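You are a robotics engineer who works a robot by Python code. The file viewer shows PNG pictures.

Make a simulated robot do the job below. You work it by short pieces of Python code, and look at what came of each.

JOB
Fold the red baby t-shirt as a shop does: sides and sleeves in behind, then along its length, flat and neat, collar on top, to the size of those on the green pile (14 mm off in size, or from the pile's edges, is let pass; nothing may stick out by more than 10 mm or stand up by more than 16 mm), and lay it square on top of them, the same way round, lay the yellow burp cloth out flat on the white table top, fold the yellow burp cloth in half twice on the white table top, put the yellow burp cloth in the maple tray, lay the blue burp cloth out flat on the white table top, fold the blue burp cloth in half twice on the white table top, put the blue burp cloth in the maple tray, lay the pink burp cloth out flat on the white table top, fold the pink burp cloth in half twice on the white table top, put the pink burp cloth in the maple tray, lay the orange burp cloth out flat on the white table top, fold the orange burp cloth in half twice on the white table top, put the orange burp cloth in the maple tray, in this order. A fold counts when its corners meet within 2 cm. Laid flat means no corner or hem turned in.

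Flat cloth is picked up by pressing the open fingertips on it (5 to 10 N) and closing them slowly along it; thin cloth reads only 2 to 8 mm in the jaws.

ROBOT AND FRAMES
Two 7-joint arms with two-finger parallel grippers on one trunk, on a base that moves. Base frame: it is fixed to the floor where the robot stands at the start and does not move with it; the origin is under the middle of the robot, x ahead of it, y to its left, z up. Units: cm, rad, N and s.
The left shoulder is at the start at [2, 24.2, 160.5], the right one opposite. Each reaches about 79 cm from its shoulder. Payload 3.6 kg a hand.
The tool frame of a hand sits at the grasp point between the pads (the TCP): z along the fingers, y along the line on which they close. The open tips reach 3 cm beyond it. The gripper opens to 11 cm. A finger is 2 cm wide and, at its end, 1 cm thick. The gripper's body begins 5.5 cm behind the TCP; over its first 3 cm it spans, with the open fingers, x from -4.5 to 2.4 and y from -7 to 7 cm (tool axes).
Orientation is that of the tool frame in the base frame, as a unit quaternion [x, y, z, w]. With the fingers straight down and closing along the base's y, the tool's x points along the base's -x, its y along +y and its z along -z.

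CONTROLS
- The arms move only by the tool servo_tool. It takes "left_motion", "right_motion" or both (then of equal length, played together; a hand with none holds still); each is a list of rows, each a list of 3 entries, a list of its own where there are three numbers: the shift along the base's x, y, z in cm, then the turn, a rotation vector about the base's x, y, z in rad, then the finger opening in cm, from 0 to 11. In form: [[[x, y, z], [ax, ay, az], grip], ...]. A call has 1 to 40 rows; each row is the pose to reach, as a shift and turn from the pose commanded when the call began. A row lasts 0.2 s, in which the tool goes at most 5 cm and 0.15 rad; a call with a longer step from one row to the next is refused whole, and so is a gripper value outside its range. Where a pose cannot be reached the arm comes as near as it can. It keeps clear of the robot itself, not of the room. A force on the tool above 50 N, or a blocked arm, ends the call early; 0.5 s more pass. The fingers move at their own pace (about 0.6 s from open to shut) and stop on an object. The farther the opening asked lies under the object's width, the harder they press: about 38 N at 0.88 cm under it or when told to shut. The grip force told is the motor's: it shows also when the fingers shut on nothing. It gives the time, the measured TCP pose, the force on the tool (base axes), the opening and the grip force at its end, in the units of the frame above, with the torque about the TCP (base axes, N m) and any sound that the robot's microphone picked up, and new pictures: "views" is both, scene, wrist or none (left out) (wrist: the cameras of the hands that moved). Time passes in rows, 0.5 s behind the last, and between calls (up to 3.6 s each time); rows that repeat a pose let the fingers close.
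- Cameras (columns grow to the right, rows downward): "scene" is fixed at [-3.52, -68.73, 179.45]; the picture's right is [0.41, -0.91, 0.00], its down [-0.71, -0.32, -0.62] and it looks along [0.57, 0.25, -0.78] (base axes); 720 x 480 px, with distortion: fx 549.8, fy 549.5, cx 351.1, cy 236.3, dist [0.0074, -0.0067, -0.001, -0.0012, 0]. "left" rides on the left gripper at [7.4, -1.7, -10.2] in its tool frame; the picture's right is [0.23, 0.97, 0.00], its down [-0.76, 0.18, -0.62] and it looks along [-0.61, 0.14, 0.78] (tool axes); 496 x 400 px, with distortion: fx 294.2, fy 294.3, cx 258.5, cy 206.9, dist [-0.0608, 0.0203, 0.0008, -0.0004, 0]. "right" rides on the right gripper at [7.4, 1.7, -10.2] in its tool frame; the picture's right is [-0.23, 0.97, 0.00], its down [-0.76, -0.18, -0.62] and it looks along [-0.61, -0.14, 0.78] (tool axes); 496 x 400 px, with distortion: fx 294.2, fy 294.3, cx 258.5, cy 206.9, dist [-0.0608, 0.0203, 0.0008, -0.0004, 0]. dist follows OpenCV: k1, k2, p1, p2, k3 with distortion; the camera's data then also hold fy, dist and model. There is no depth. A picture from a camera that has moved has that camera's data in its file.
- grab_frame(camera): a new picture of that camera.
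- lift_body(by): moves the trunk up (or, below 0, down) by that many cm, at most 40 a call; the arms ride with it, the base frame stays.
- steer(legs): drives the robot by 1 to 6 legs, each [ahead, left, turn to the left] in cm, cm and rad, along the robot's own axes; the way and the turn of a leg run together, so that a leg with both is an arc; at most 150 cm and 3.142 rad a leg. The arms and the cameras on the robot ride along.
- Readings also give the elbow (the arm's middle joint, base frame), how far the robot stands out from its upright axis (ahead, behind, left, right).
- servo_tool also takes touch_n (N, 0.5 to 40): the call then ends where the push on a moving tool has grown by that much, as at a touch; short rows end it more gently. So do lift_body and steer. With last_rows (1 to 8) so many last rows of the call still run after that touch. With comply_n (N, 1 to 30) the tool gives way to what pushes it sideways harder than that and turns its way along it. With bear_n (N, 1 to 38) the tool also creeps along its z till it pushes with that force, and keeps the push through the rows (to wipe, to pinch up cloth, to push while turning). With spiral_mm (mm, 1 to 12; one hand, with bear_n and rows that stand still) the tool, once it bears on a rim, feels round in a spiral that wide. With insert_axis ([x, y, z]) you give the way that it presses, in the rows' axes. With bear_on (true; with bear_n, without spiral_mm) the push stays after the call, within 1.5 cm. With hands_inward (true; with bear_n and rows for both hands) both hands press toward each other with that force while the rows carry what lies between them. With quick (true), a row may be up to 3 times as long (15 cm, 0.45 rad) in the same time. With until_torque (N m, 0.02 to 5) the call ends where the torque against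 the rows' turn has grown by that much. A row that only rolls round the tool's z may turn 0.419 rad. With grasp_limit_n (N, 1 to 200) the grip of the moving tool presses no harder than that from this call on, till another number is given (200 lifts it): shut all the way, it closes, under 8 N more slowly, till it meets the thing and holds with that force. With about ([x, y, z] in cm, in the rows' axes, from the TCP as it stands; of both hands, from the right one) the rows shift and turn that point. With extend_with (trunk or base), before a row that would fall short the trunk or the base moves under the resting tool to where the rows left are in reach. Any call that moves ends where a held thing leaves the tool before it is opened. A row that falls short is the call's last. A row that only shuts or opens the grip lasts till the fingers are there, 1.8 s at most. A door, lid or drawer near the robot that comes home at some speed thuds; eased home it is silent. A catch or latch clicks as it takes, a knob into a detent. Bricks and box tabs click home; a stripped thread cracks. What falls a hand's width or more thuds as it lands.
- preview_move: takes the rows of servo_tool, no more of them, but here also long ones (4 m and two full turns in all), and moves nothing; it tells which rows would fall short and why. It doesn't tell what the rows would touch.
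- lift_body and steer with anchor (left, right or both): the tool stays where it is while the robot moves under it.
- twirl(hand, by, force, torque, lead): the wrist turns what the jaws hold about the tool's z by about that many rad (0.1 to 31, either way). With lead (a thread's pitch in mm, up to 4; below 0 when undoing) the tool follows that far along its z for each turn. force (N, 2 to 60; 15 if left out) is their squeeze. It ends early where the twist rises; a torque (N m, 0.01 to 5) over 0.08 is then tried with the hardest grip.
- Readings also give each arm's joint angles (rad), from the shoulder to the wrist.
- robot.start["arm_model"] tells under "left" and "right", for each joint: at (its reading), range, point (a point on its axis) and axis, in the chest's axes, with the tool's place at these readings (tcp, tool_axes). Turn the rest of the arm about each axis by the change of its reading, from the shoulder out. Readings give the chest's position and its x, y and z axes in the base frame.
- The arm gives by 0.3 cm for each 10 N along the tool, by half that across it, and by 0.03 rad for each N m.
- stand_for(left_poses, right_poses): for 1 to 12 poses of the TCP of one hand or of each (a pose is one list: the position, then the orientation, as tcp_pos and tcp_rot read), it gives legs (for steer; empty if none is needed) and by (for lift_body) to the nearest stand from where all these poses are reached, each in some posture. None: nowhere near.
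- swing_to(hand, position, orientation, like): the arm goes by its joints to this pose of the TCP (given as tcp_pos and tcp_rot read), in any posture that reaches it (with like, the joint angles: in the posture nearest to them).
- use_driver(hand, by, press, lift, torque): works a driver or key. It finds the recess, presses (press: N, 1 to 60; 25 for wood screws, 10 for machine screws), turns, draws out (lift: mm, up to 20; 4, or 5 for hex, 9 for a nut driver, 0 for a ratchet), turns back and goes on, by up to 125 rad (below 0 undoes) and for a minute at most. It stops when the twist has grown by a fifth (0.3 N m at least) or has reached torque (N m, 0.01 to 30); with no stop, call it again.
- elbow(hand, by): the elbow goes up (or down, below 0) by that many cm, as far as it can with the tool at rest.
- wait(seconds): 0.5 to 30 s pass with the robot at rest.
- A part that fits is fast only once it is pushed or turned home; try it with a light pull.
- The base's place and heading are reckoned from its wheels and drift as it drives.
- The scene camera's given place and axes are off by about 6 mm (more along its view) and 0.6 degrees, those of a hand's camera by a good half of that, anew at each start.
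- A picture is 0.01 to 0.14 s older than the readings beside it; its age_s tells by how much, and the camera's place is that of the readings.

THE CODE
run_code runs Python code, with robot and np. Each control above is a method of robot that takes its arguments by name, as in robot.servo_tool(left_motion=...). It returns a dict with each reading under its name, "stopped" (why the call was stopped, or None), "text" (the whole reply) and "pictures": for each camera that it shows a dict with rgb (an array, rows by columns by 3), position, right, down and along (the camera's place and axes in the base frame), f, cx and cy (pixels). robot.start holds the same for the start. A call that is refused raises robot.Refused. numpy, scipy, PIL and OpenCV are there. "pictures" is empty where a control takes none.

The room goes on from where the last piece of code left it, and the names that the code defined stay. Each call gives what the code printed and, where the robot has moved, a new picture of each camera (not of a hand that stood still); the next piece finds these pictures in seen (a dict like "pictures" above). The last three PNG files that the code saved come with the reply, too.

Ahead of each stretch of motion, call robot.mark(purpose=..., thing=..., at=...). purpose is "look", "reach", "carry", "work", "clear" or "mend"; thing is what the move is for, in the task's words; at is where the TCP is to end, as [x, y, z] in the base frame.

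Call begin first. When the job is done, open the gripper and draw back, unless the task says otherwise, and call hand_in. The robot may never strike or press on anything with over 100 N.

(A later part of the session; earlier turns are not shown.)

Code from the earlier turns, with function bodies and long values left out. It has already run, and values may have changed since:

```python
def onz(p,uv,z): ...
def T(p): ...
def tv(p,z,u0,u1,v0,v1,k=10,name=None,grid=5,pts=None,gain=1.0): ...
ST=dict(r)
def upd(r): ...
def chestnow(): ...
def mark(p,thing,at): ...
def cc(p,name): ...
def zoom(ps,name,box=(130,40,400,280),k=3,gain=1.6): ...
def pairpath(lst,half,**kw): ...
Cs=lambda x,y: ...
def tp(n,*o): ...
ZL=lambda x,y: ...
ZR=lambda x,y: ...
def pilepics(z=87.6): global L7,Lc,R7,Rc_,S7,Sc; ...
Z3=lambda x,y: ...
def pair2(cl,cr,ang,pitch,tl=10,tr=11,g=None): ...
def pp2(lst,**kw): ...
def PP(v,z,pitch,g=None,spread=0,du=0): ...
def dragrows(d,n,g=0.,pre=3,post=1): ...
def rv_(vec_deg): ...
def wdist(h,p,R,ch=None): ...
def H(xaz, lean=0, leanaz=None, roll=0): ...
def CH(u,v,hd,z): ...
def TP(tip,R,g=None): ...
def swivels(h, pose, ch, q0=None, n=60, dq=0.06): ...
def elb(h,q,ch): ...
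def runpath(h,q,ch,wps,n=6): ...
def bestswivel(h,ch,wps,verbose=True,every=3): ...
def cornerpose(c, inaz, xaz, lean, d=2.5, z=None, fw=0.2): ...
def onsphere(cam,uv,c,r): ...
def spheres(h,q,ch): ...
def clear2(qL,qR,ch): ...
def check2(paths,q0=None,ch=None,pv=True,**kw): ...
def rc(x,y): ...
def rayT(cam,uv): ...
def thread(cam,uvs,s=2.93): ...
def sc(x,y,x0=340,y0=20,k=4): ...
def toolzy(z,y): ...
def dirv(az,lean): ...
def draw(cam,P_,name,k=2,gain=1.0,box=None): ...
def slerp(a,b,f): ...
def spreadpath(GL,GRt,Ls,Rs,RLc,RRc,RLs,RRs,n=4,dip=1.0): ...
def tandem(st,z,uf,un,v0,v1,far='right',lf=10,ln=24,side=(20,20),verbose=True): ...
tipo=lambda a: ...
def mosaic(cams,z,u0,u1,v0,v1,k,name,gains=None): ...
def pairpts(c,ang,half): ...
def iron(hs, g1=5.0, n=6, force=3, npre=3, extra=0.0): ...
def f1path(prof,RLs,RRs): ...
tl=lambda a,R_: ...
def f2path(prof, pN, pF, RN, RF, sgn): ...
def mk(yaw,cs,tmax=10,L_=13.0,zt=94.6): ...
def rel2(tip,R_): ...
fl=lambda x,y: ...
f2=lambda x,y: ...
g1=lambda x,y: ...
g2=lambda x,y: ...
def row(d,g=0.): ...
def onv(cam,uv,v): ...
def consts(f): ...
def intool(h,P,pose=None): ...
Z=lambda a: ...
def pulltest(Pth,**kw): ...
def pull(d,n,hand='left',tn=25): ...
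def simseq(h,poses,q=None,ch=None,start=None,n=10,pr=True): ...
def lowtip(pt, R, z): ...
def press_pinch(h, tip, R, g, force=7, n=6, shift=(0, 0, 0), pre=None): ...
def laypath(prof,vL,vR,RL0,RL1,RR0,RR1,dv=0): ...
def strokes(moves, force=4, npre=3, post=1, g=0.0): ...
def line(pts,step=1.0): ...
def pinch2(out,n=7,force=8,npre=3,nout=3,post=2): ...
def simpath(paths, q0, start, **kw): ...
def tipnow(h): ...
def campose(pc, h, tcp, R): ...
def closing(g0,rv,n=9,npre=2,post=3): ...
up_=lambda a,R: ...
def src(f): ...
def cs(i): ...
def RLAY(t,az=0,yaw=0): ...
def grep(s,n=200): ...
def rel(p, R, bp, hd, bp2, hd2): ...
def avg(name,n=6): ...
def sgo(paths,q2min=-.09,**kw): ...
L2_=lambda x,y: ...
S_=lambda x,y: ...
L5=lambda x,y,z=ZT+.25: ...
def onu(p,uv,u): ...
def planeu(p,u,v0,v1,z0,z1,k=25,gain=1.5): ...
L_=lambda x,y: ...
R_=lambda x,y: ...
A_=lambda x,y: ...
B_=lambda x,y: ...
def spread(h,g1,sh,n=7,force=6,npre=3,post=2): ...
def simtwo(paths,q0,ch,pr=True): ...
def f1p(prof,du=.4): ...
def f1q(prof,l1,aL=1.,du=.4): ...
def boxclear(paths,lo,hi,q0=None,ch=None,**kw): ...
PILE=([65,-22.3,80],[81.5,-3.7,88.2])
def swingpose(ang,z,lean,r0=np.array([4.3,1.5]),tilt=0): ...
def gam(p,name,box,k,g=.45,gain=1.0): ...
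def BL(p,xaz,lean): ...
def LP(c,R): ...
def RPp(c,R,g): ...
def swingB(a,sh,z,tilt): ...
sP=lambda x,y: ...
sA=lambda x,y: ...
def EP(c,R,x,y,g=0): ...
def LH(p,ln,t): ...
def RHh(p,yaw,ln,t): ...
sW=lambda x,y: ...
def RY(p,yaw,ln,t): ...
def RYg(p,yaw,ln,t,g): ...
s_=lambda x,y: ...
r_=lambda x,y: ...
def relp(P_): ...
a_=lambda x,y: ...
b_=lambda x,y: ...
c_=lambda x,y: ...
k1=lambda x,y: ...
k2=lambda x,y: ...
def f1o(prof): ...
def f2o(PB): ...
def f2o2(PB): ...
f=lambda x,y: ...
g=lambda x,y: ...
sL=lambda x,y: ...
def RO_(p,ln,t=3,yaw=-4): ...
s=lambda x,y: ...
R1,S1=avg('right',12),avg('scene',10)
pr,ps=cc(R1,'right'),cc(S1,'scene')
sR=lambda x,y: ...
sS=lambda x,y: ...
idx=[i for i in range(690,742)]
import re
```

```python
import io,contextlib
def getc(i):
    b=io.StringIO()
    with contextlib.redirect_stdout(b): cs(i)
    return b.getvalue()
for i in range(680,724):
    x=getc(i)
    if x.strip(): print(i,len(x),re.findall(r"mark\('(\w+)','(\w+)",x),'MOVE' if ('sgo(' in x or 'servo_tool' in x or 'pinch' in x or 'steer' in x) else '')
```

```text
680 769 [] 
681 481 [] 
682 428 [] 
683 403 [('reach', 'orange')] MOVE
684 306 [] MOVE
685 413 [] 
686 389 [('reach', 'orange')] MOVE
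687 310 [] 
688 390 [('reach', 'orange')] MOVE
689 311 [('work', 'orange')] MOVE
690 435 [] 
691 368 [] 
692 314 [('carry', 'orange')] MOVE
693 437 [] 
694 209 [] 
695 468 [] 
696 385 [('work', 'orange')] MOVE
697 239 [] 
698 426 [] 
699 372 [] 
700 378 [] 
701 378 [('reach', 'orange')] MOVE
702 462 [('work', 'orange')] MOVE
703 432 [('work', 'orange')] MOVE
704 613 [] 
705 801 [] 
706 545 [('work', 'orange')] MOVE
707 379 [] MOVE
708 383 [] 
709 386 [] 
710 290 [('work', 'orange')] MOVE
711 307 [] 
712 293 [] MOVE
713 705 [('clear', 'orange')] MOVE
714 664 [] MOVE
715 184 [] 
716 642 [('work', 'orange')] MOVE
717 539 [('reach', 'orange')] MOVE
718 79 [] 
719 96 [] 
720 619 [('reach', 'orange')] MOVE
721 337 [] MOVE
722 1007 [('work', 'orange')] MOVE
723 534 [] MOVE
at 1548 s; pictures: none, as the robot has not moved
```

```python
def brief(i):
    x=getc(i)
    L=[l for l in x.split('\n') if l.strip() and not re.match(r"^(mosaic|zoom|gam|tv\(|print\(time|Image\.)",l)]
    print('\n'.join(L))
for i in range(682,712): brief(i)
```

```text
3);pS=avg('scene',3)
#### code690
bp,hd=basepose();b2=(43.2,-2.6,13.)
RH1=H(-200,30,25)
hang=relp(TP([107,7,121],RH1,0));print(hang[0])
Pth={'right':[TP([122,-11,94],H(-10,40,10),0),TP([118,-2,104],H(-60,36,25),0),TP([112,10,114],H(-125,32,35),0),hang]}
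q=check2(Pth,astep=.15)
c=CH(*b2,125.8)
o=simtwo({'right':[TP([107,7,121],RH1),TP([106,7,114],H(-205,30,25)),TP([98,6,105],H(-215,25,25)),TP([86,4,93],H(-225,15,25)),TP([76,4,82],H(-225,10,60))]},q,c)
#### code691
RH1=H(55,36,35)
hang=relp(TP([107,7,121],RH1,0));print(hang[0])
Pth={'right':[TP([122,-11,94],H(8,40,10),0),TP([118,-2,104],H(25,38,22),0),TP([112,10,114],H(48,37,36),0),hang]}
q=check2(Pth,astep=.15)
o=simtwo({'right':[TP([107,7,121],RH1),TP([106,7,114],H(60,36,40)),TP([98,6,105],H(72,33,50)),TP([86,4,93],H(85,30,65)),TP([76,4,82],H(98,28,90))]},q,c)
#### code692
mark('carry','orange burp cloth',[105.6,6,123.4])
r=sgo(Pth,step=3.2,astep=.15,quiet=True)
r=upd(robot.steer(legs=[legto(*b2)]));show(r);print(basepose(),tipnow('right'),tipnow('left'))
pS=avg('scene',3);pR=avg('right',3)
#### code693
pS=avg('scene',2);gam(pS,'a.png',(380,20,600,260),4,g=.7)
Pth={'right':[TP([107,7,115],H(60,36,40),0),TP([103,7,110],H(66,35,45),0),TP([96,6.5,103.5],H(74,33,52),0),TP([89,5.5,97],H(80,31,60),0),TP([82,4.5,90.5],H(85,30,68),0)],
     'left':[TP([81,8,97],H(85,25,-15),3.3),TP([83,15,97],H(70,26,-10),3.3),TP([86,20,96],H(55,28,-8),3.3),TP([90,21,95],H(40,30,-5),3.3),TP([93,20,93],H(25,32,-5),3.3)]}
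q=check2(Pth,step=2.8)
#### code694
Pth['left']=[TP([82,6,97],H(90,27,-20),3.3),TP([86,12,97],H(96,29,-12),3.3),TP([90,16,96],H(102,31,-6),3.3),TP([94,18,95],H(106,33,-2),3.3),TP([97,19,94],H(110,35,0),3.3)]
q=check2(Pth,step=2.8)
#### code695
ch=chestnow();qn=np.array(ST['left_joint angles'])
mid=TP([92,17,96],H(100,31,-6),3.3)
qm=simseq('left',[TP([86,12,97],H(96,29,-12)),mid],ch=ch)[-1]
for q_ in swivels('left',mid,ch,q0=qm)[::2]:
    sp=spheres('left',q_,ch)
    if 92<sp[4,2]<106 and q_[1]>-.3:
        print(q_.round(2),sp[4,:3].round(1),(sp[:,1]+sp[:,3]).max().round(1))
        simseq('left',[TP([100,13,81],H(0,30)),TP([101,27,110],H(50,40,25)),TP([75,27,82],H(50,28,50))],q=q_,ch=ch)
#### code696
mark('work','orange burp cloth',[82,4.5,93])
r=upd(robot.elbow(hand='left',by=-2));print(T(r['left_elbow']),r['left_joint angles'])
q=check2(Pth,step=2.6,pv=False)
r=sgo(Pth,step=2.6,cmin=2)
pS=avg('scene',3);pR=avg('right',2);pL=avg('left',3)
#### code697
K1,K2=pR,pL
ims=[tv(c,80.4,86,116,-6,22,25,None,grid=2,gain=g) for c,g in ((pL,1.7),(pR,1.2))]
C4=tp('corner',(pL,(112,99.5)),(pR,(374,7)))
#### code698
k1=lambda x,y:(K1,(x/2.6,y/2.6));k2=lambda x,y:(K2,(250+x/4,y/4))
C4=tp('C4',k1(386,320),k2(688,48));tp('H1 stripe',k1(355,358),k2(673,130));tp('cross',k1(315,333),k2(595,127));tp('kink',k1(302,407),k2(657,240))
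tp('lower cross',k1(378,400),k2(765,180));tp('lower cross2',k1(378,470),k2(722,335));tp('H2 stripe',k1(345,298),k2(608,42));tp('hem st',k1(195,415),k2(515,297))
#### code699
K1,K2=pL,pR
C4=tp('C4',k1(386,320),k2(688,48));tp('H1 stripe',k1(355,358),k2(673,130));tp('cross',k1(315,333),k2(595,127));tp('kink',k1(302,407),k2(657,240))
tp('lower cross',k1(378,400),k2(765,180));tp('lower cross2',k1(378,470),k2(722,335));tp('H2 stripe',k1(345,298),k2(608,42));tp('hem st',k1(195,415),k2(515,297))
#### code700
RK=H(22,12,10)
tK=np.array([94.6,7.3,81.2])
Pth={'left':[TP([97,15,91],H(70,24,0),3.3),TP(tK+[-.6,.5,4.5],RK,3.3)],'right':[TP([82,3.7,90.5],H(87,38,78),0),TP([82,3,90.5],H(90,46,86),0)]}
q=check2(Pth,step=3)
print(boxclear(Pth,*PILE))
o=simtwo({'left':[TP(tK,RK),TP([93.5,16,84],H(30,16,10)),TP([97,17,80.5],H(10,24))],'right':[Pth['right'][-1]]*3},q,chestnow())
#### code701
Pth['right']=[TP([82,4,90.5],H(83,37,78),0),TP([82,3.5,90.5],H(80,44,86),0)]
mark('reach','orange burp cloth',tcp_from_tip(tK,RK))
r=sgo(Pth,step=3,astep=.15,cmin=2)
K3=avg('left',3);K4=avg('right',3)
#### code702
tK=np.array([94.9,7.55,81.1])
r=sgo({'left':[TP(tK+[-.2,0,1.6],RK,3.2),TP(tK,RK,3.2),TP(tK,RK,1.6),TP(tK,RK,0),TP(tK,RK,0)]},step=1.5,hold=2,quiet=True,cmin=2)
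print(r['left_opening'],T(r['left_force']))
mark('work','orange burp cloth',[94.5,17,85])
r=sgo({'left':[TP(tK+[-.3,1,1.8],RK,0),TP(tK+[-.6,4,3.2],RK,0)]},step=1.5,cmin=2)
K3=avg('left',3);K4=avg('right',3)
#### code703
r=sgo({'left':[TP(tK+[-.2,0,1.6],RK,3.2),TP(tK,RK,3.2),TP(tK,RK,1.6),TP(tK,RK,0),TP(tK,RK,0)]},step=1.5,hold=2,quiet=True,cmin=1)
print(r['left_opening'],T(r['left_force']))
mark('work','orange burp cloth',[94.5,17,85])
r=sgo({'left':[TP(tK+[-.3,1,1.8],RK,0),TP(tK+[-.6,4,3.2],RK,0)]},step=1.5,cmin=1)
K3=avg('left',3);K4=avg('right',3)
#### code704
RLh=tl(35,H(90,8));RRh=H(76,38,45)
Pth={'left':[TP([94,16,89],H(40,16,15),0),TP([95,21,97],H(62,25,15),0),TP([99,25,106],H(82,33,14),0),TP([101.5,26,110],RLh,0)],
     'right':[TP([85,4,93],H(80,42,80),0),TP([91,5,99],H(79,40,68),0),TP([98,6.7,106],H(77,39,52),0),TP([101.5,7.4,110],RRh,0)]}
q=check2(Pth,step=3)
prof=[(101,106),(94.5,99.5),(87,92),(81,86),(77,82.6),(75.5,81.4)]
Lp=[TP([u_-.6,26-3*i/5,z_],tl(35-i*1.5,H(90,8)),0) for i,(u_,z_) in enumerate(prof)]
Rp=[TP([u_,7.2-3*i/5,z_],H(76+i*3.5,38-i*2,45+i*5),0) for i,(u_,z_) in enumerate(prof)]
o=simtwo({'left':Lp,'right':Rp},q,chestnow())
#### code705
ch=chestnow();bp,hd=basepose();b2=(39.6,-4.4,13.);c2=CH(*b2,125.8)
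RLh=tl(35,H(90,20))
hangL=TP([101,26,110],RLh,0);hangR=TP([101,7.4,110],RRh,0)
Pth={'left':[TP([94.5,16,89],H(42,17,22),0),TP([97,20.5,97],H(64,27,25),0),TP([102,25,106],H(82,36,26),0),relp(hangL)],
     'right':[TP([85.5,4,93],H(80,42,80),0),TP([93,5,99],H(79,40,68),0),TP([101,7,106],H(77,39,52),0),relp(hangR)]}
print(Pth['left'][-1][0])
q=check2(Pth,step=3,pv=False)
Lp=[TP([u_-.6,26-3*i/5,z_],tl(35-i*1.5,H(90,20)),0) for i,(u_,z_) in enumerate(prof)]
for q_ in swivels('left',Pth['left'][-1],ch,q0=q['left'])[::1]:
    sp=spheres('left',q_,ch)
    if q_[1]>-.15 and q_[1]<.35 and sp[4,2]<118:
        print(q_.round(2),sp[4,:3].round(1),(sp[:,1]+sp[:,3]).max().round(1))
        simseq('left',Lp[1::2],q=q_,ch=c2)
#### code706
hangL=TP([101,25,110],RLh,0);hangR=TP([101,6.4,110],RRh,0)
Pth={'left':[TP([94.5,15.5,89],H(42,17,22),0),TP([97,19.5,97],H(64,27,25),0),TP([102,24,106],H(82,36,26),0),relp(hangL)],
     'right':[TP([85.5,4,93],H(80,42,80),0),TP([93,4.5,99],H(79,40,68),0),TP([101,6,106],H(77,39,52),0),relp(hangR)]}
mark('work','orange burp cloth',[103.5,25.7,112.3])
r=sgo(Pth,step=2.6,cmin=1)
pS=pics('scene')[0];pL=pics('left')[0];pR=pics('right')[0]
#### code707
r=upd(robot.elbow(hand='left',by=-4));print(T(r['left_elbow']),r['left_joint angles'])
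r=upd(robot.steer(legs=[legto(*b2)]));print(r['stopped'],basepose(),tipnow('left'),tipnow('right'))
r=robot.wait(seconds=.5)
pS=pics('scene')[0];pL=pics('left')[0];pR=pics('right')[0]
#### code708
prof=[(99.5,107.6),(96,105),(91,100.4),(85.5,94.3),(80,88.2),(75.5,84),(73.2,82.6)]
n=len(prof)-1
Lp=[TP([u_-.5*i/n,24.9-1.6*i/n,z_],tl(35+i*.8,H(90,20-i*1.2)),0) for i,(u_,z_) in enumerate(prof)]
Rp=[TP([u_+.3,6.2-1.6*i/n,z_],H(76+i*3.5,38-i*1.5,45+i*4),0) for i,(u_,z_) in enumerate(prof)]
Pth={'left':Lp,'right':Rp}
q=check2(Pth,step=2.4);print(boxclear(Pth,*PILE))
#### code709
Lp=[TP([u_-.5*i/n,24.9-.9*i/n,z_],tl(35-i*.5,H(90,20)),0) for i,(u_,z_) in enumerate(prof)]
Rp=[TP([u_+.3,6.2-.9*i/n,z_],H(76+i*3.5,38-i*3,45+i*1),0) for i,(u_,z_) in enumerate(prof)]
Pth={'left':Lp,'right':Rp}
q=check2(Pth,step=2.4);print(boxclear(Pth,*PILE))
o=simtwo({'left':[TP([71.5,24,81.2],tl(32,H(90,20)))],'right':[TP([72.5,5.3,80.8],H(97,20,51))]},q,chestnow())
#### code710
mark('work','orange burp cloth',[72,14,84])
r=sgo({'left':Lp[:4],'right':Rp[:4]},step=2.2,cmin=2)
pS=avg('scene',2);pL=avg('left',3);pR=avg('right',2)
#### code711
prof=[(80,89.5),(75,85.5),(71,83.3),(69.3,82.6)]
Lp=[TP([u_-.4,24.3,z_],tl(30-i*1.5,H(90,20)),0) for i,(u_,z_) in enumerate(prof)]
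Rp=[TP([u_+.3,5.6,z_],H(90+i*3,26-i*2.3,49+i*2),0) for i,(u_,z_) in enumerate(prof)]
Pth={'left':Lp,'right':Rp}
q=check2(Pth,step=2.2);print(boxclear(Pth,*PILE))
at 1548 s; pictures: none, as the robot has not moved
```

```python
for i in range(712,724): brief(i)
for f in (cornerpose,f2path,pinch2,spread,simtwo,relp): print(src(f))
```

```text
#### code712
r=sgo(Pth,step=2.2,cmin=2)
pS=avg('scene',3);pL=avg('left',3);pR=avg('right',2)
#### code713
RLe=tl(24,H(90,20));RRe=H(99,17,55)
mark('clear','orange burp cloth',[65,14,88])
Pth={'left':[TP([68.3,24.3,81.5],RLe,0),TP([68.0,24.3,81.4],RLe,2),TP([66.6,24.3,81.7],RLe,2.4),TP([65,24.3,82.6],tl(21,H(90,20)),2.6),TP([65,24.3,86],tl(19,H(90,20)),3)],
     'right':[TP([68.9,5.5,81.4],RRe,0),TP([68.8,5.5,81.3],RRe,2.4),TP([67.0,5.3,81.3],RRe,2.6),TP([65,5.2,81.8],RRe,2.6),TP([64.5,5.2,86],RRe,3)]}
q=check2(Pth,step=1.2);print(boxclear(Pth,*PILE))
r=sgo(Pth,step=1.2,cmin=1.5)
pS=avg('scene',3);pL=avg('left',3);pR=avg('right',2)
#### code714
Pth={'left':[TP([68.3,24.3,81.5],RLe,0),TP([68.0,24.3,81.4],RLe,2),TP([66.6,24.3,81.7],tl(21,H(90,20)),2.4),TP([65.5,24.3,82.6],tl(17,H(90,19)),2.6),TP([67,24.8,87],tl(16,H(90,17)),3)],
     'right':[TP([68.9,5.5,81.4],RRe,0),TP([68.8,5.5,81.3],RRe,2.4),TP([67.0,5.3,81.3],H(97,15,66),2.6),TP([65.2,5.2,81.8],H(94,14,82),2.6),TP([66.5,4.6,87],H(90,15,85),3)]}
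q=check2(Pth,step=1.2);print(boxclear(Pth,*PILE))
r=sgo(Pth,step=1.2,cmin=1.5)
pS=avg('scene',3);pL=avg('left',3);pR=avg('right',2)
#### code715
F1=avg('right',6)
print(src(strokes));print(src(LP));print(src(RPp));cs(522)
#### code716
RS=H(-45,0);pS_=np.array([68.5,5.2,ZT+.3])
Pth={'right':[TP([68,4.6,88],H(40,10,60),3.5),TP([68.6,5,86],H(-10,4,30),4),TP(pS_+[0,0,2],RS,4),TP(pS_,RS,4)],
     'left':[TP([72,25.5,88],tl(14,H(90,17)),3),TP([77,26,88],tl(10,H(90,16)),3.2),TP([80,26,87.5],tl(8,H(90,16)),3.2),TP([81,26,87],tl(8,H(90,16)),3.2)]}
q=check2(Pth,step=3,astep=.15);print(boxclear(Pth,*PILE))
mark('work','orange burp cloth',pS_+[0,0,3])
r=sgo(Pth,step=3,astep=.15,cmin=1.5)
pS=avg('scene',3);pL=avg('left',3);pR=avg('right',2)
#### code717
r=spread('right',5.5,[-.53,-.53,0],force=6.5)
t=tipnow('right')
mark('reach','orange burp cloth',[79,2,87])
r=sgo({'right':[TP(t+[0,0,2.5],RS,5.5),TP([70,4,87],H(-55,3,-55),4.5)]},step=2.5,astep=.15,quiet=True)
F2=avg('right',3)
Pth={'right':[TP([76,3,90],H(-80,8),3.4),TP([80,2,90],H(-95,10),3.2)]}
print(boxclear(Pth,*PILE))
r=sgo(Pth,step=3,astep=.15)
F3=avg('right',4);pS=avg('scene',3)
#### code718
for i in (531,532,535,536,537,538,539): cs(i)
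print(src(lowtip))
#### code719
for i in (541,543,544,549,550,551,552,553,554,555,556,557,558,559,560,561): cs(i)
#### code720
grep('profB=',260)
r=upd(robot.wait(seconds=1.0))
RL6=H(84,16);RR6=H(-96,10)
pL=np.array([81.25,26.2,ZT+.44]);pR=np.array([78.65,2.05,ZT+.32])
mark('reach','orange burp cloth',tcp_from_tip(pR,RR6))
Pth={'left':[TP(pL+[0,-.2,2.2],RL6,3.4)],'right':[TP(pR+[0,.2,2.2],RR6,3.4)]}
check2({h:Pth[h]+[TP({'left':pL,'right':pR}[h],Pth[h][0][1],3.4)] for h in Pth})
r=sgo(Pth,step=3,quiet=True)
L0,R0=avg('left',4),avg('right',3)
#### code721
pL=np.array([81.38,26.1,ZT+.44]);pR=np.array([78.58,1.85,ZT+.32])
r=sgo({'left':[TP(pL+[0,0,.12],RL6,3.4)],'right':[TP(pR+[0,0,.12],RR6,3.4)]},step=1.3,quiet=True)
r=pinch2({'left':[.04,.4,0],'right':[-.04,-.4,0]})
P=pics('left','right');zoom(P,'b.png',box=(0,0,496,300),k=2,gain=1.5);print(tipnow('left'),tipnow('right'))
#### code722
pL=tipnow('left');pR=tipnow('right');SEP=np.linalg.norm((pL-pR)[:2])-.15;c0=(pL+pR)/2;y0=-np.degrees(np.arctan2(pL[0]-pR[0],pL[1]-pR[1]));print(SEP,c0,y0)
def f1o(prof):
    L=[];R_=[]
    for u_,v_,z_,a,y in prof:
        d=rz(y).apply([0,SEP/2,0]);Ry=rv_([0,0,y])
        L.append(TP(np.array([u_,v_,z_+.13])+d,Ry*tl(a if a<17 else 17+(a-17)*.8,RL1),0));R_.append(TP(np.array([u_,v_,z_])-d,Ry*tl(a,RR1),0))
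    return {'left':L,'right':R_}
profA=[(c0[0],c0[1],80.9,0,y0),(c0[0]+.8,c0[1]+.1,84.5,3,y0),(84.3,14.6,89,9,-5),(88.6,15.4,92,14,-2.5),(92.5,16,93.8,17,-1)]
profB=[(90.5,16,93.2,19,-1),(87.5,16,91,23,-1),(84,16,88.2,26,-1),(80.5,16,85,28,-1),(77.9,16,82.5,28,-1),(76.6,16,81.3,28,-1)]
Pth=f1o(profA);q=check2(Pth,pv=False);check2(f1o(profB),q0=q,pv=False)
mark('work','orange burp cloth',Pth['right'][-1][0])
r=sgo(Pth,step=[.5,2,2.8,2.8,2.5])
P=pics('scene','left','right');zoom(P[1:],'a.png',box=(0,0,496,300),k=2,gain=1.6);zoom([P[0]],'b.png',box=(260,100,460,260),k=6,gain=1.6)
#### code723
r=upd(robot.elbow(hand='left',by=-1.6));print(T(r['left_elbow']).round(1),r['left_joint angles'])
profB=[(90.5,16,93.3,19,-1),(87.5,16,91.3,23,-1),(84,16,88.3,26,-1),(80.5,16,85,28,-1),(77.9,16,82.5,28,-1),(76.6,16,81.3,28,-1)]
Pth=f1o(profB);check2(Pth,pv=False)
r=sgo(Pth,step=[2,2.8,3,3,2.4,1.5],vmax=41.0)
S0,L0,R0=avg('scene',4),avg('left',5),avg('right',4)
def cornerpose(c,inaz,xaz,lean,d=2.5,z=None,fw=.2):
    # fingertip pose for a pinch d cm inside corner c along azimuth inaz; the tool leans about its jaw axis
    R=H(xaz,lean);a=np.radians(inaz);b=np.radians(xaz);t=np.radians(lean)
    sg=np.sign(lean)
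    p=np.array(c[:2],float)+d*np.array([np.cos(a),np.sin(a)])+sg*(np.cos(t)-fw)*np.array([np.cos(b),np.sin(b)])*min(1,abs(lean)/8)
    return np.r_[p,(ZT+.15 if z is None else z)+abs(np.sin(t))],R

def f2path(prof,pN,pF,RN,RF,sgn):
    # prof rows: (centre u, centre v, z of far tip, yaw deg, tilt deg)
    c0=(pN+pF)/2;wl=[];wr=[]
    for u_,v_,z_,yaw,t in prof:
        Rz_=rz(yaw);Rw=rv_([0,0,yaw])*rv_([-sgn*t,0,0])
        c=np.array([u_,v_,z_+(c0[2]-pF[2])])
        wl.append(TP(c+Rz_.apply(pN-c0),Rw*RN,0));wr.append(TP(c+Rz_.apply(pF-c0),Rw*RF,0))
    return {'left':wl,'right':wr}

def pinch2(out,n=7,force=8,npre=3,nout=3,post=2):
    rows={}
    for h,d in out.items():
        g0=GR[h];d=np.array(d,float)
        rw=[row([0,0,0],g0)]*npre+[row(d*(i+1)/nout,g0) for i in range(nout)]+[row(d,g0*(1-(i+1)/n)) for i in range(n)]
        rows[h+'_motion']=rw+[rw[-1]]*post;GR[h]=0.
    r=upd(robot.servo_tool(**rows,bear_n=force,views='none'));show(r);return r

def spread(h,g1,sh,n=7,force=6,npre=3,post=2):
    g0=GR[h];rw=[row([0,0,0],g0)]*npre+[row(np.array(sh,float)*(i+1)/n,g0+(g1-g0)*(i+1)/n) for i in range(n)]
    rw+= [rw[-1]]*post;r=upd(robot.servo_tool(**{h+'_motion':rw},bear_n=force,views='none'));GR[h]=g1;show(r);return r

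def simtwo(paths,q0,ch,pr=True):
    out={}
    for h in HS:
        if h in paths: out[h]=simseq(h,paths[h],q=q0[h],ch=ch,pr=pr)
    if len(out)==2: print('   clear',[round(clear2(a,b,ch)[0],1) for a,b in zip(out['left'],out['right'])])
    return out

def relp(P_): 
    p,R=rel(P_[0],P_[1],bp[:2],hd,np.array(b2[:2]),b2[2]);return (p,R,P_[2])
at 1548 s; pictures: none, as the robot has not moved
```

```python
Pth={'right':[TP([88,10.5,102],H(0,14,15),0),TP([95,10.5,107],H(5,22,15),0),TP([101,10.5,108.5],H(8,28,15),0)]}
q=check2(Pth,step=2.5)
simseq('right',[TP([101,10.5,104],H(8,26,15)),TP([93,10.5,96],H(5,18,15)),TP([84,10.5,87],H(0,10,15)),TP([79,10.5,82],H(0,8,15))],q=q['right'])
ch=chestnow()
simseq('left',[TP([92,28,90],H(170,22,45)),TP([95,27,91],H(130,24,45)),TP([97,25,91],H(90,26,45))])
```

```text
11 rows: every row is in reach
  right q_end [ 1.79  0.28 -1.67  1.5   1.72 -1.64 -1.22] elb [ 86.3 -20.7 129.2] | arm max v 17.3, elbow min z 124.5, q2min 0.23 q4min 1.50 q6 -1.69..-1.53 err 0.0
  clearance 1.5 (11, 13) row 2
   r [ 99.7  10.2 106.7] q [ 1.71  0.27 -1.69  1.47  1.65 -1.58 -1.24] elb [ 86. -20. 127.] maxv 16.8 marg 0.67 q4min 1.47 err 0.0
   r [92.1 10.3 98.9] q [ 1.6   0.24 -1.77  1.6   1.65 -1.57 -1.02] elb [ 86. -20. 123.] maxv 17.1 marg 0.64 q4min 1.49 err 0.0
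   r [83.5 10.4 90. ] q [ 1.44  0.17 -1.86  1.65  1.58 -1.52 -0.8 ] elb [ 85. -17. 118.] maxv 17.5 marg 0.57 q4min 1.61 err 0.0
   r [78.6 10.4 85. ] q [ 1.33  0.11 -1.92  1.64  1.48 -1.48 -0.71] elb [ 84. -16. 114.] maxv 17.6 marg 0.51 q4min 1.64 err 0.0
   l [91.2 27.2 92.8] q [ 0.82  0.25 -0.8   1.53  1.08 -2.18  1.  ] elb [ 61.  34. 104.] maxv 40.2 marg 0.65 q4min 1.53 err 0.0
   l [94.1 26.1 93.7] q [ 0.97  0.24 -0.97  1.41  1.11 -2.06  0.33] elb [ 64.  34. 107.] maxv 40.5 marg 0.65 q4min 1.41 err 0.0
   l [96.1 24.1 93.7] q [ 1.08  0.2  -1.13  1.3   1.13 -1.96 -0.32] elb [ 66.  34. 109.] maxv 40.4 marg 0.60 q4min 1.30 err 0.0
at 1548 s; pictures: scene
```

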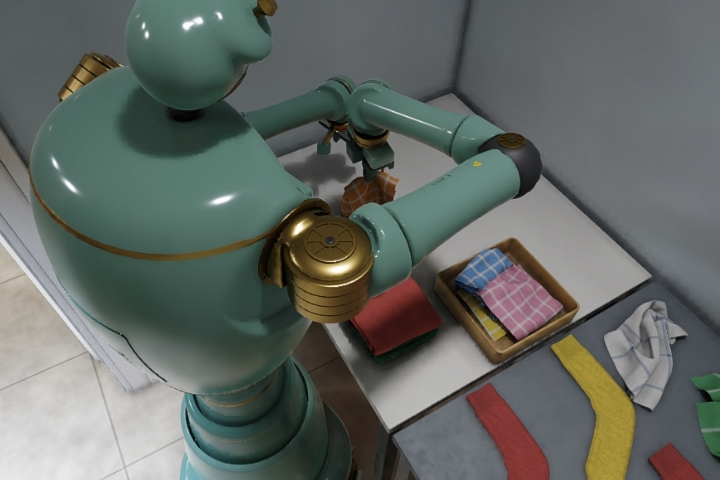

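```python
mark('mend','orange burp cloth',[99.7,9,111])
Pth={'right':[TP([88,9,102],H(0,14,15),0),TP([95,9,107],H(5,22,15),0),TP([101,9,108.5],H(8,28,15),0)],
     'left':[TP([92,28.5,90],H(170,22,45),4),TP([95,28,91],H(130,24,45),3.4),TP([97,26,91],H(90,26,45),3.4)]}
q=check2(Pth,step=2.6,astep=.15,pv=False)
r=sgo(Pth,step=2.6,astep=.15,cmin=1)
S1,L1,R1=avg('scene',6),avg('left',6),avg('right',6);zoom([S1],'c.png',box=(340,90,500,230),k=7,gain=1.8);zoom([L1,R1],'a.png',box=(0,0,496,300),k=2,gain=1.7)
```

```text
left q_end [ 1.08  0.22 -1.12  1.31  1.13 -1.94 -0.34] elb [ 65.4  34.1 109.5] | arm max v 41.0, elbow min z 101.3, q2min 0.22 q4min 1.31 q6 -2.21..-1.94 err 0.0
  right q_end [ 1.79  0.33 -1.67  1.56  1.71 -1.64 -1.21] elb [ 86.4 -22.2 129.2] | arm max v 16.6, elbow min z 124.4, q2min 0.27 q4min 1.56 q6 -1.69..-1.53 err 0.0
  clearance 1.9 (11, 14) row 0
t=1552.4 stopped: None
  > stops so far: 4, the hardest at 51 N
  left [96.15 25.19 93.57] z [ 0.31  0.31 -0.9 ] F [-1.2  -0.39 -0.2 ] op 3.39 0.1 elb [ 65.63  34.01 109.06] q [ 1.07  0.22 -1.1   1.31  1.12 -1.96 -0.35]
  right [ 99.69   8.47 111.04] z [ 0.46  0.13 -0.88] F [-0.28 -0.46 -1.2 ] op 0.21 35.4 elb [ 86.49 -22.15 129.04] q [ 1.79  0.34 -1.67  1.57  1.7  -1.64 -1.22]
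at 1555 s; pictures: scene, right, left, c.png, a.png
```

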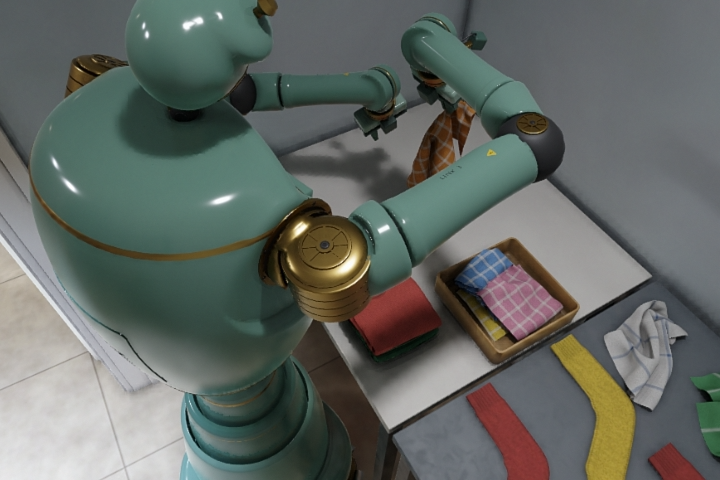

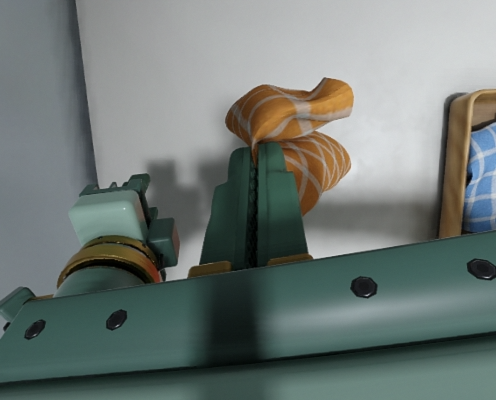

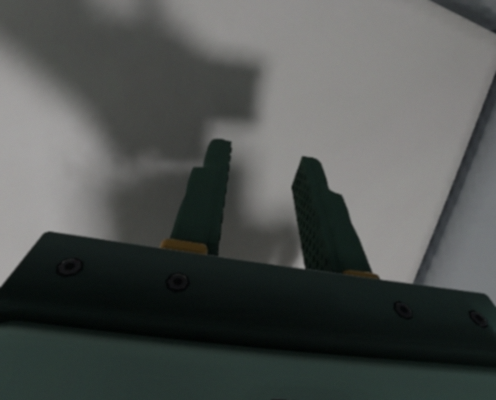

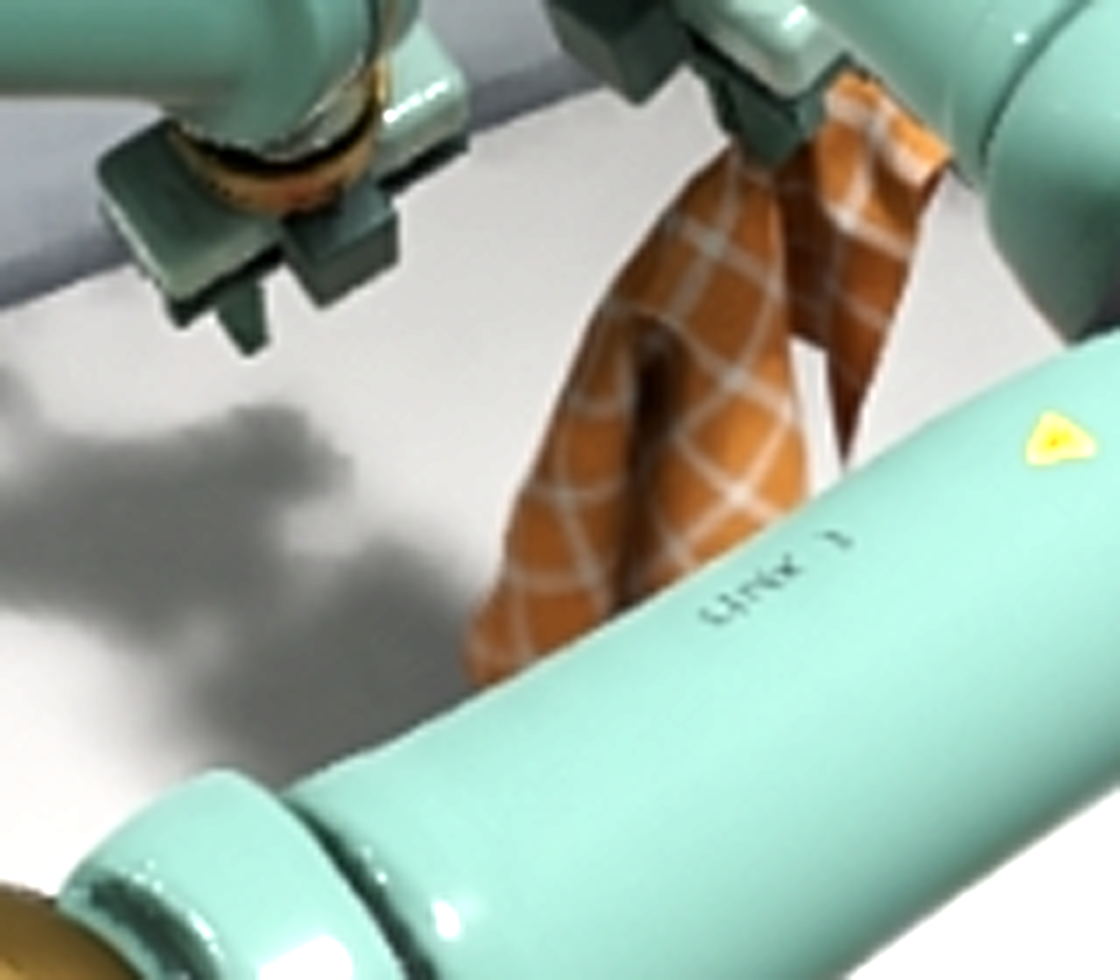

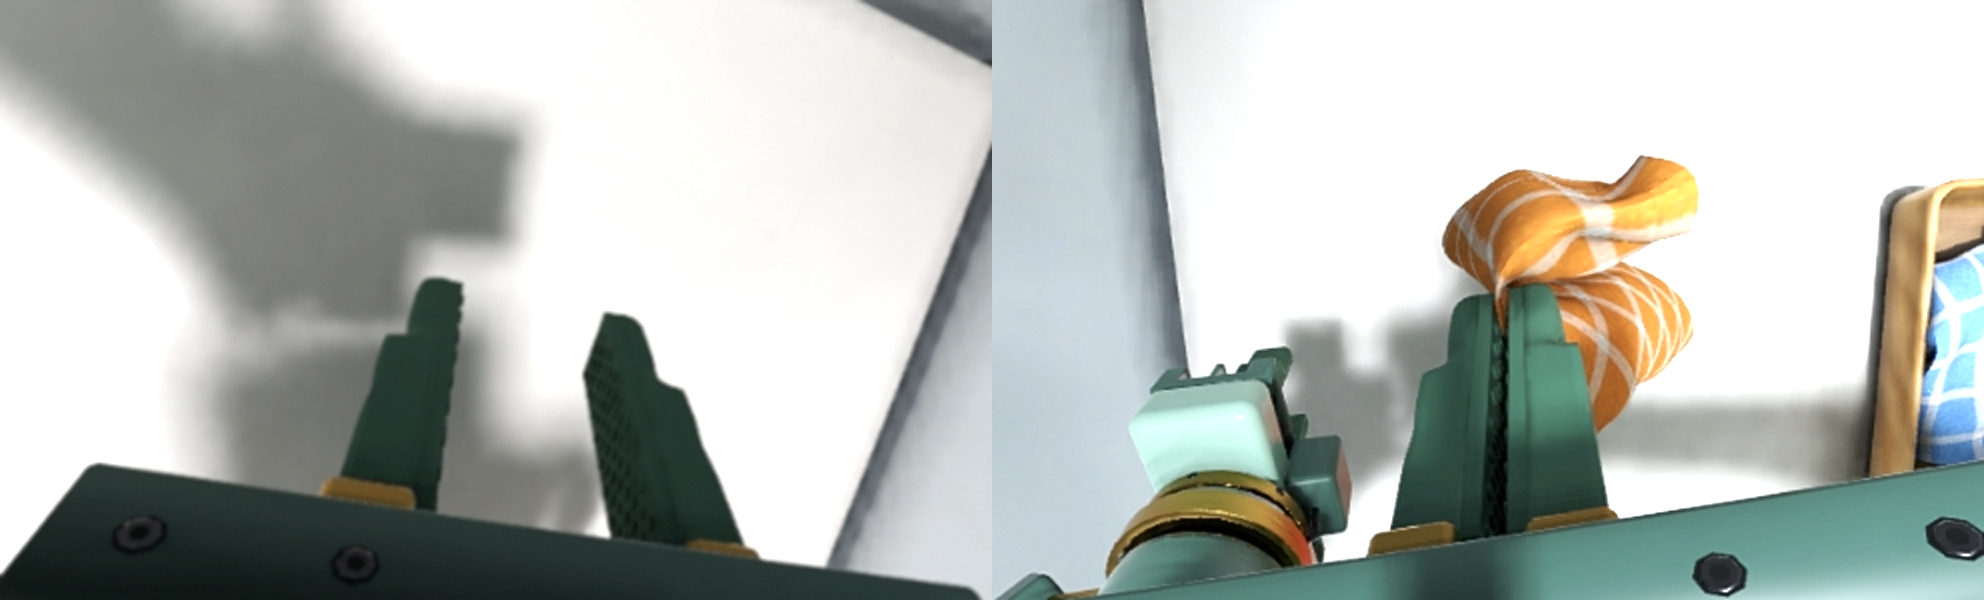

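```python
Pth={'right':[TP([100.5,9,104],H(8,30,12),0),TP([95,9,98.5],H(6,32,10),0),TP([88,9,93],H(4,34,8),0),TP([80,9,88.5],H(2,36,5),0)],
     'left':[TP([97,25.5,91],H(92,25,35),3.4),TP([97,25,91.5],H(94,24,22),3.4),TP([97,24,92],H(97,24,8),3.4),TP([97,22.5,92.5],H(100,24,-5),3.4)]}
q=check2(Pth,step=2.2,astep=.15,pv=False);print(boxclear(Pth,*PILE))
```

```text
left q_end [ 0.98  0.31 -0.95  1.46  1.21 -1.72 -0.32] elb [ 62.8  36.5 107.8] | arm max v 42.5, elbow min z 107.8, q2min 0.22 q4min 1.31 q6 -1.94..-1.72 err 0.0
  right q_end [ 1.46  0.   -2.07  1.93  1.36 -1.98 -0.1 ] elb [ 83.6 -12.8 118. ] | arm max v 16.0, elbow min z 118.0, q2min 0.00 q4min 1.57 q6 -1.98..-1.60 err 0.0
  clearance 1.0 (11, 13) row 3
{'right': (7.7, 9, 19), 'left': (24.8, 9, 13)}
at 1555 s; pictures: none, as the robot has not moved
```

```python
r=upd(robot.elbow(hand='left',by=-4));print(T(r['left_elbow']).round(1),r['left_joint angles'],r['stopped'])
Pth['left']=[TP([97,26.5,91],H(92,25,35),3.4),TP([97,26.5,91.5],H(94,24,22),3.4),TP([97,25,92],H(97,24,8),3.4),TP([97,23,92.5],H(100,24,-5),3.4)]
Pth['right']=[TP([100.5,8.5,104],H(8,30,12),0),TP([95,8,98.5],H(6,32,12),0),TP([88,7.5,93],H(4,33,12),0),TP([80,7.5,88.5],H(2,34,12),0)]
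q=check2(Pth,step=2.2,astep=.15,pv=False)
r=sgo(Pth,step=2.2,astep=.15,cmin=1)
S1,L1,R1=avg('scene',6),avg('left',6),avg('right',6);zoom([S1],'c.png',box=(340,110,500,250),k=7,gain=1.8);zoom([L1,R1],'a.png',box=(0,0,496,300),k=2,gain=1.7)
```

```text
[ 64.2  30.8 106. ] [0.923, 0.119, -0.834, 1.307, 0.93, -2.054, -0.476] None
  left q_end [ 0.84  0.19 -0.67  1.46  1.08 -1.87 -0.44] elb [ 61.8  32.7 104.4] | arm max v 39.3, elbow min z 104.4, q2min 0.13 q4min 1.31 q6 -2.03..-1.87 err 0.0
  right q_end [ 1.43  0.12 -2.04  2.02  1.25 -1.93 -0.14] elb [ 84.5 -16.4 117.1] | arm max v 14.9, elbow min z 117.1, q2min 0.12 q4min 1.57 q6 -1.93..-1.59 err 0.0
  clearance 2.2 (11, 13) row 1
t=1560.2 stopped: None
  > stops so far: 4, the hardest at 51 N
  left [95.47 23.15 95.2 ] z [ 0.4  -0.03 -0.92] F [-0.59  0.8   0.  ] op 3.39 0.1 elb [ 61.52  32.93 104.3 ] q [ 0.83  0.19 -0.67  1.48  1.08 -1.89 -0.42]
  right [78.21  7.33 91.01] z [ 0.55  0.11 -0.83] F [-0.06  0.08 -0.1 ] op 0.21 35.1 elb [ 84.74 -16.43 117.32] q [ 1.44  0.11 -2.05  2.02  1.26 -1.92 -0.14]
at 1560 s; pictures: scene, right, left, c.png, a.png
```

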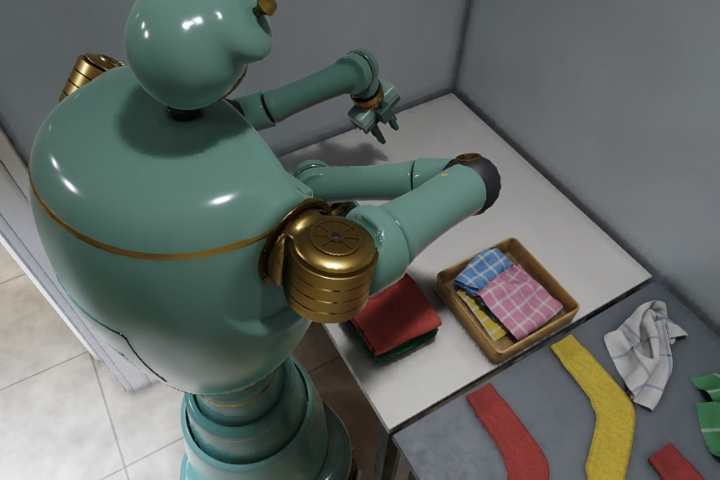

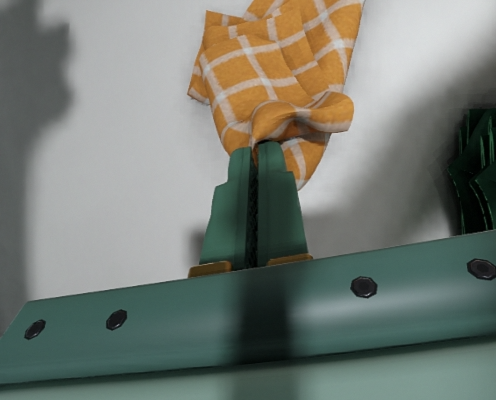

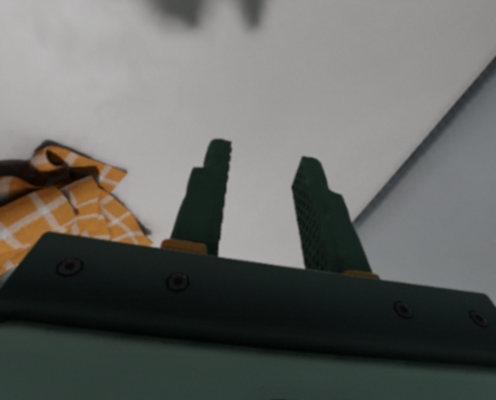

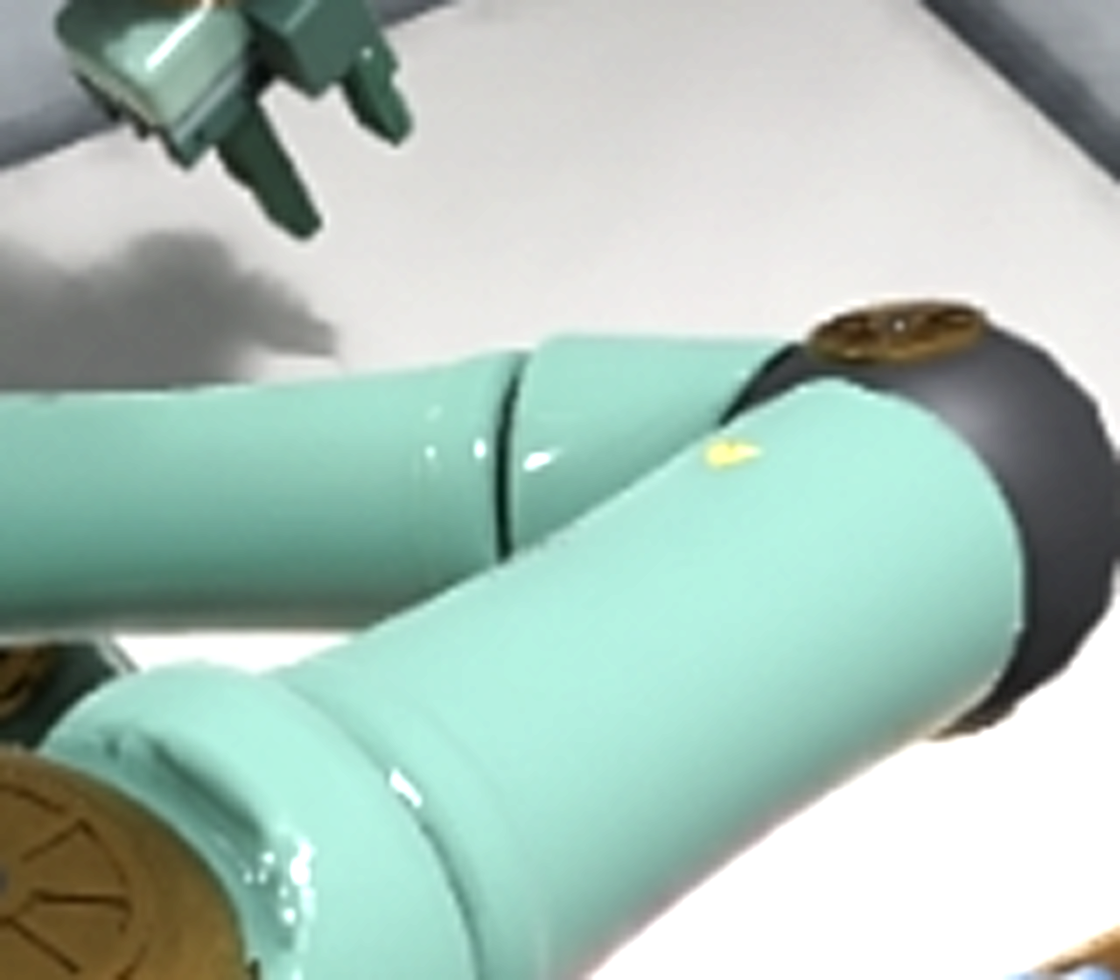

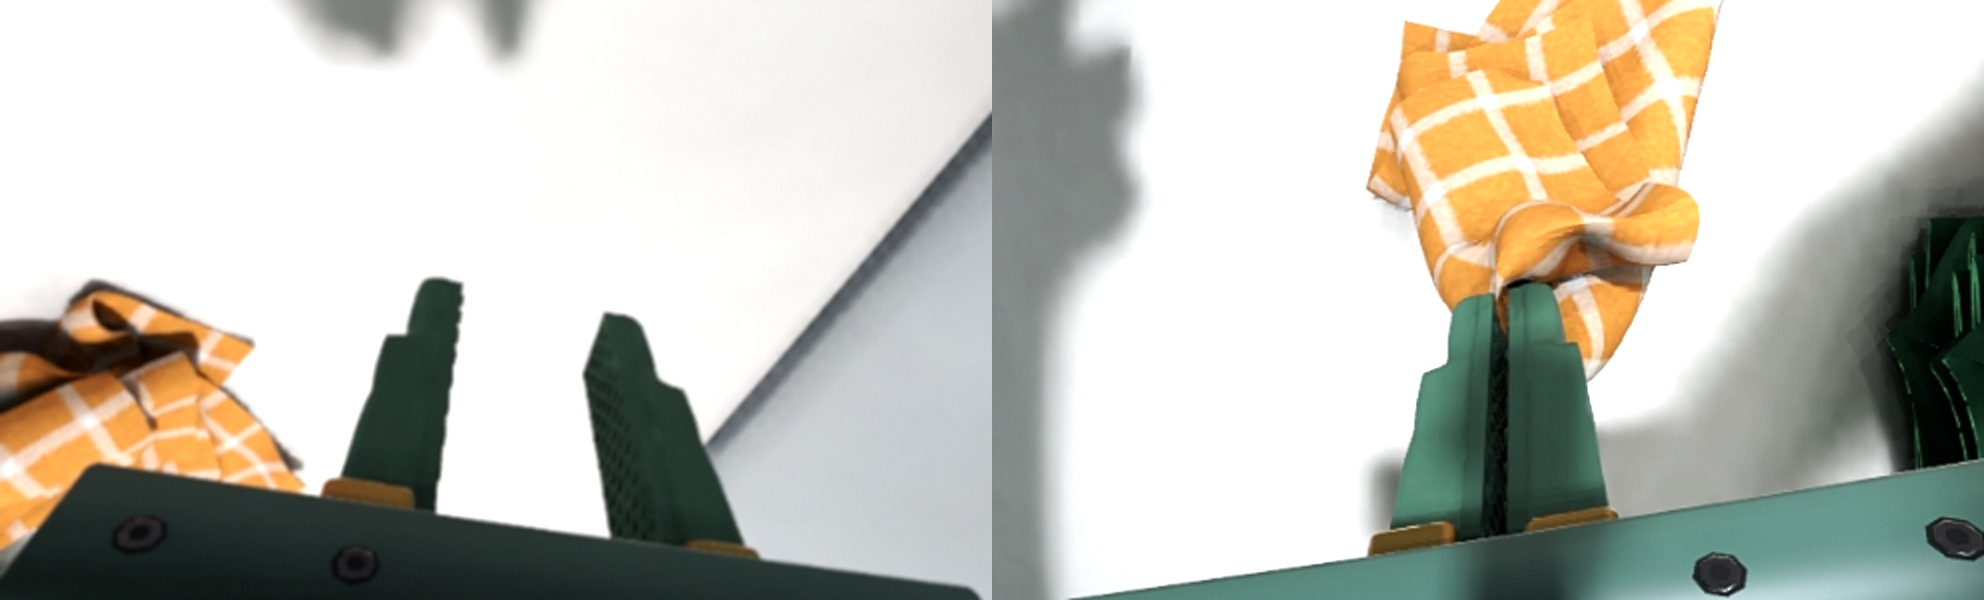

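```python
L1,R1=avg('left',20),avg('right',12);pl,pr=cc(L1,'left'),cc(R1,'right')
gam(L1,'a.png',(0,125,170,280),7,g=.6,gain=1.2);gam(R1,'b.png',(170,0,380,200),5.5,g=.75)
mosaic([pl,pr],80.6,74,104,-4,22,32,'m.png',gains=[1.7,1.3])
```

```text
at 1560 s; pictures: a.png, b.png, m.png
```

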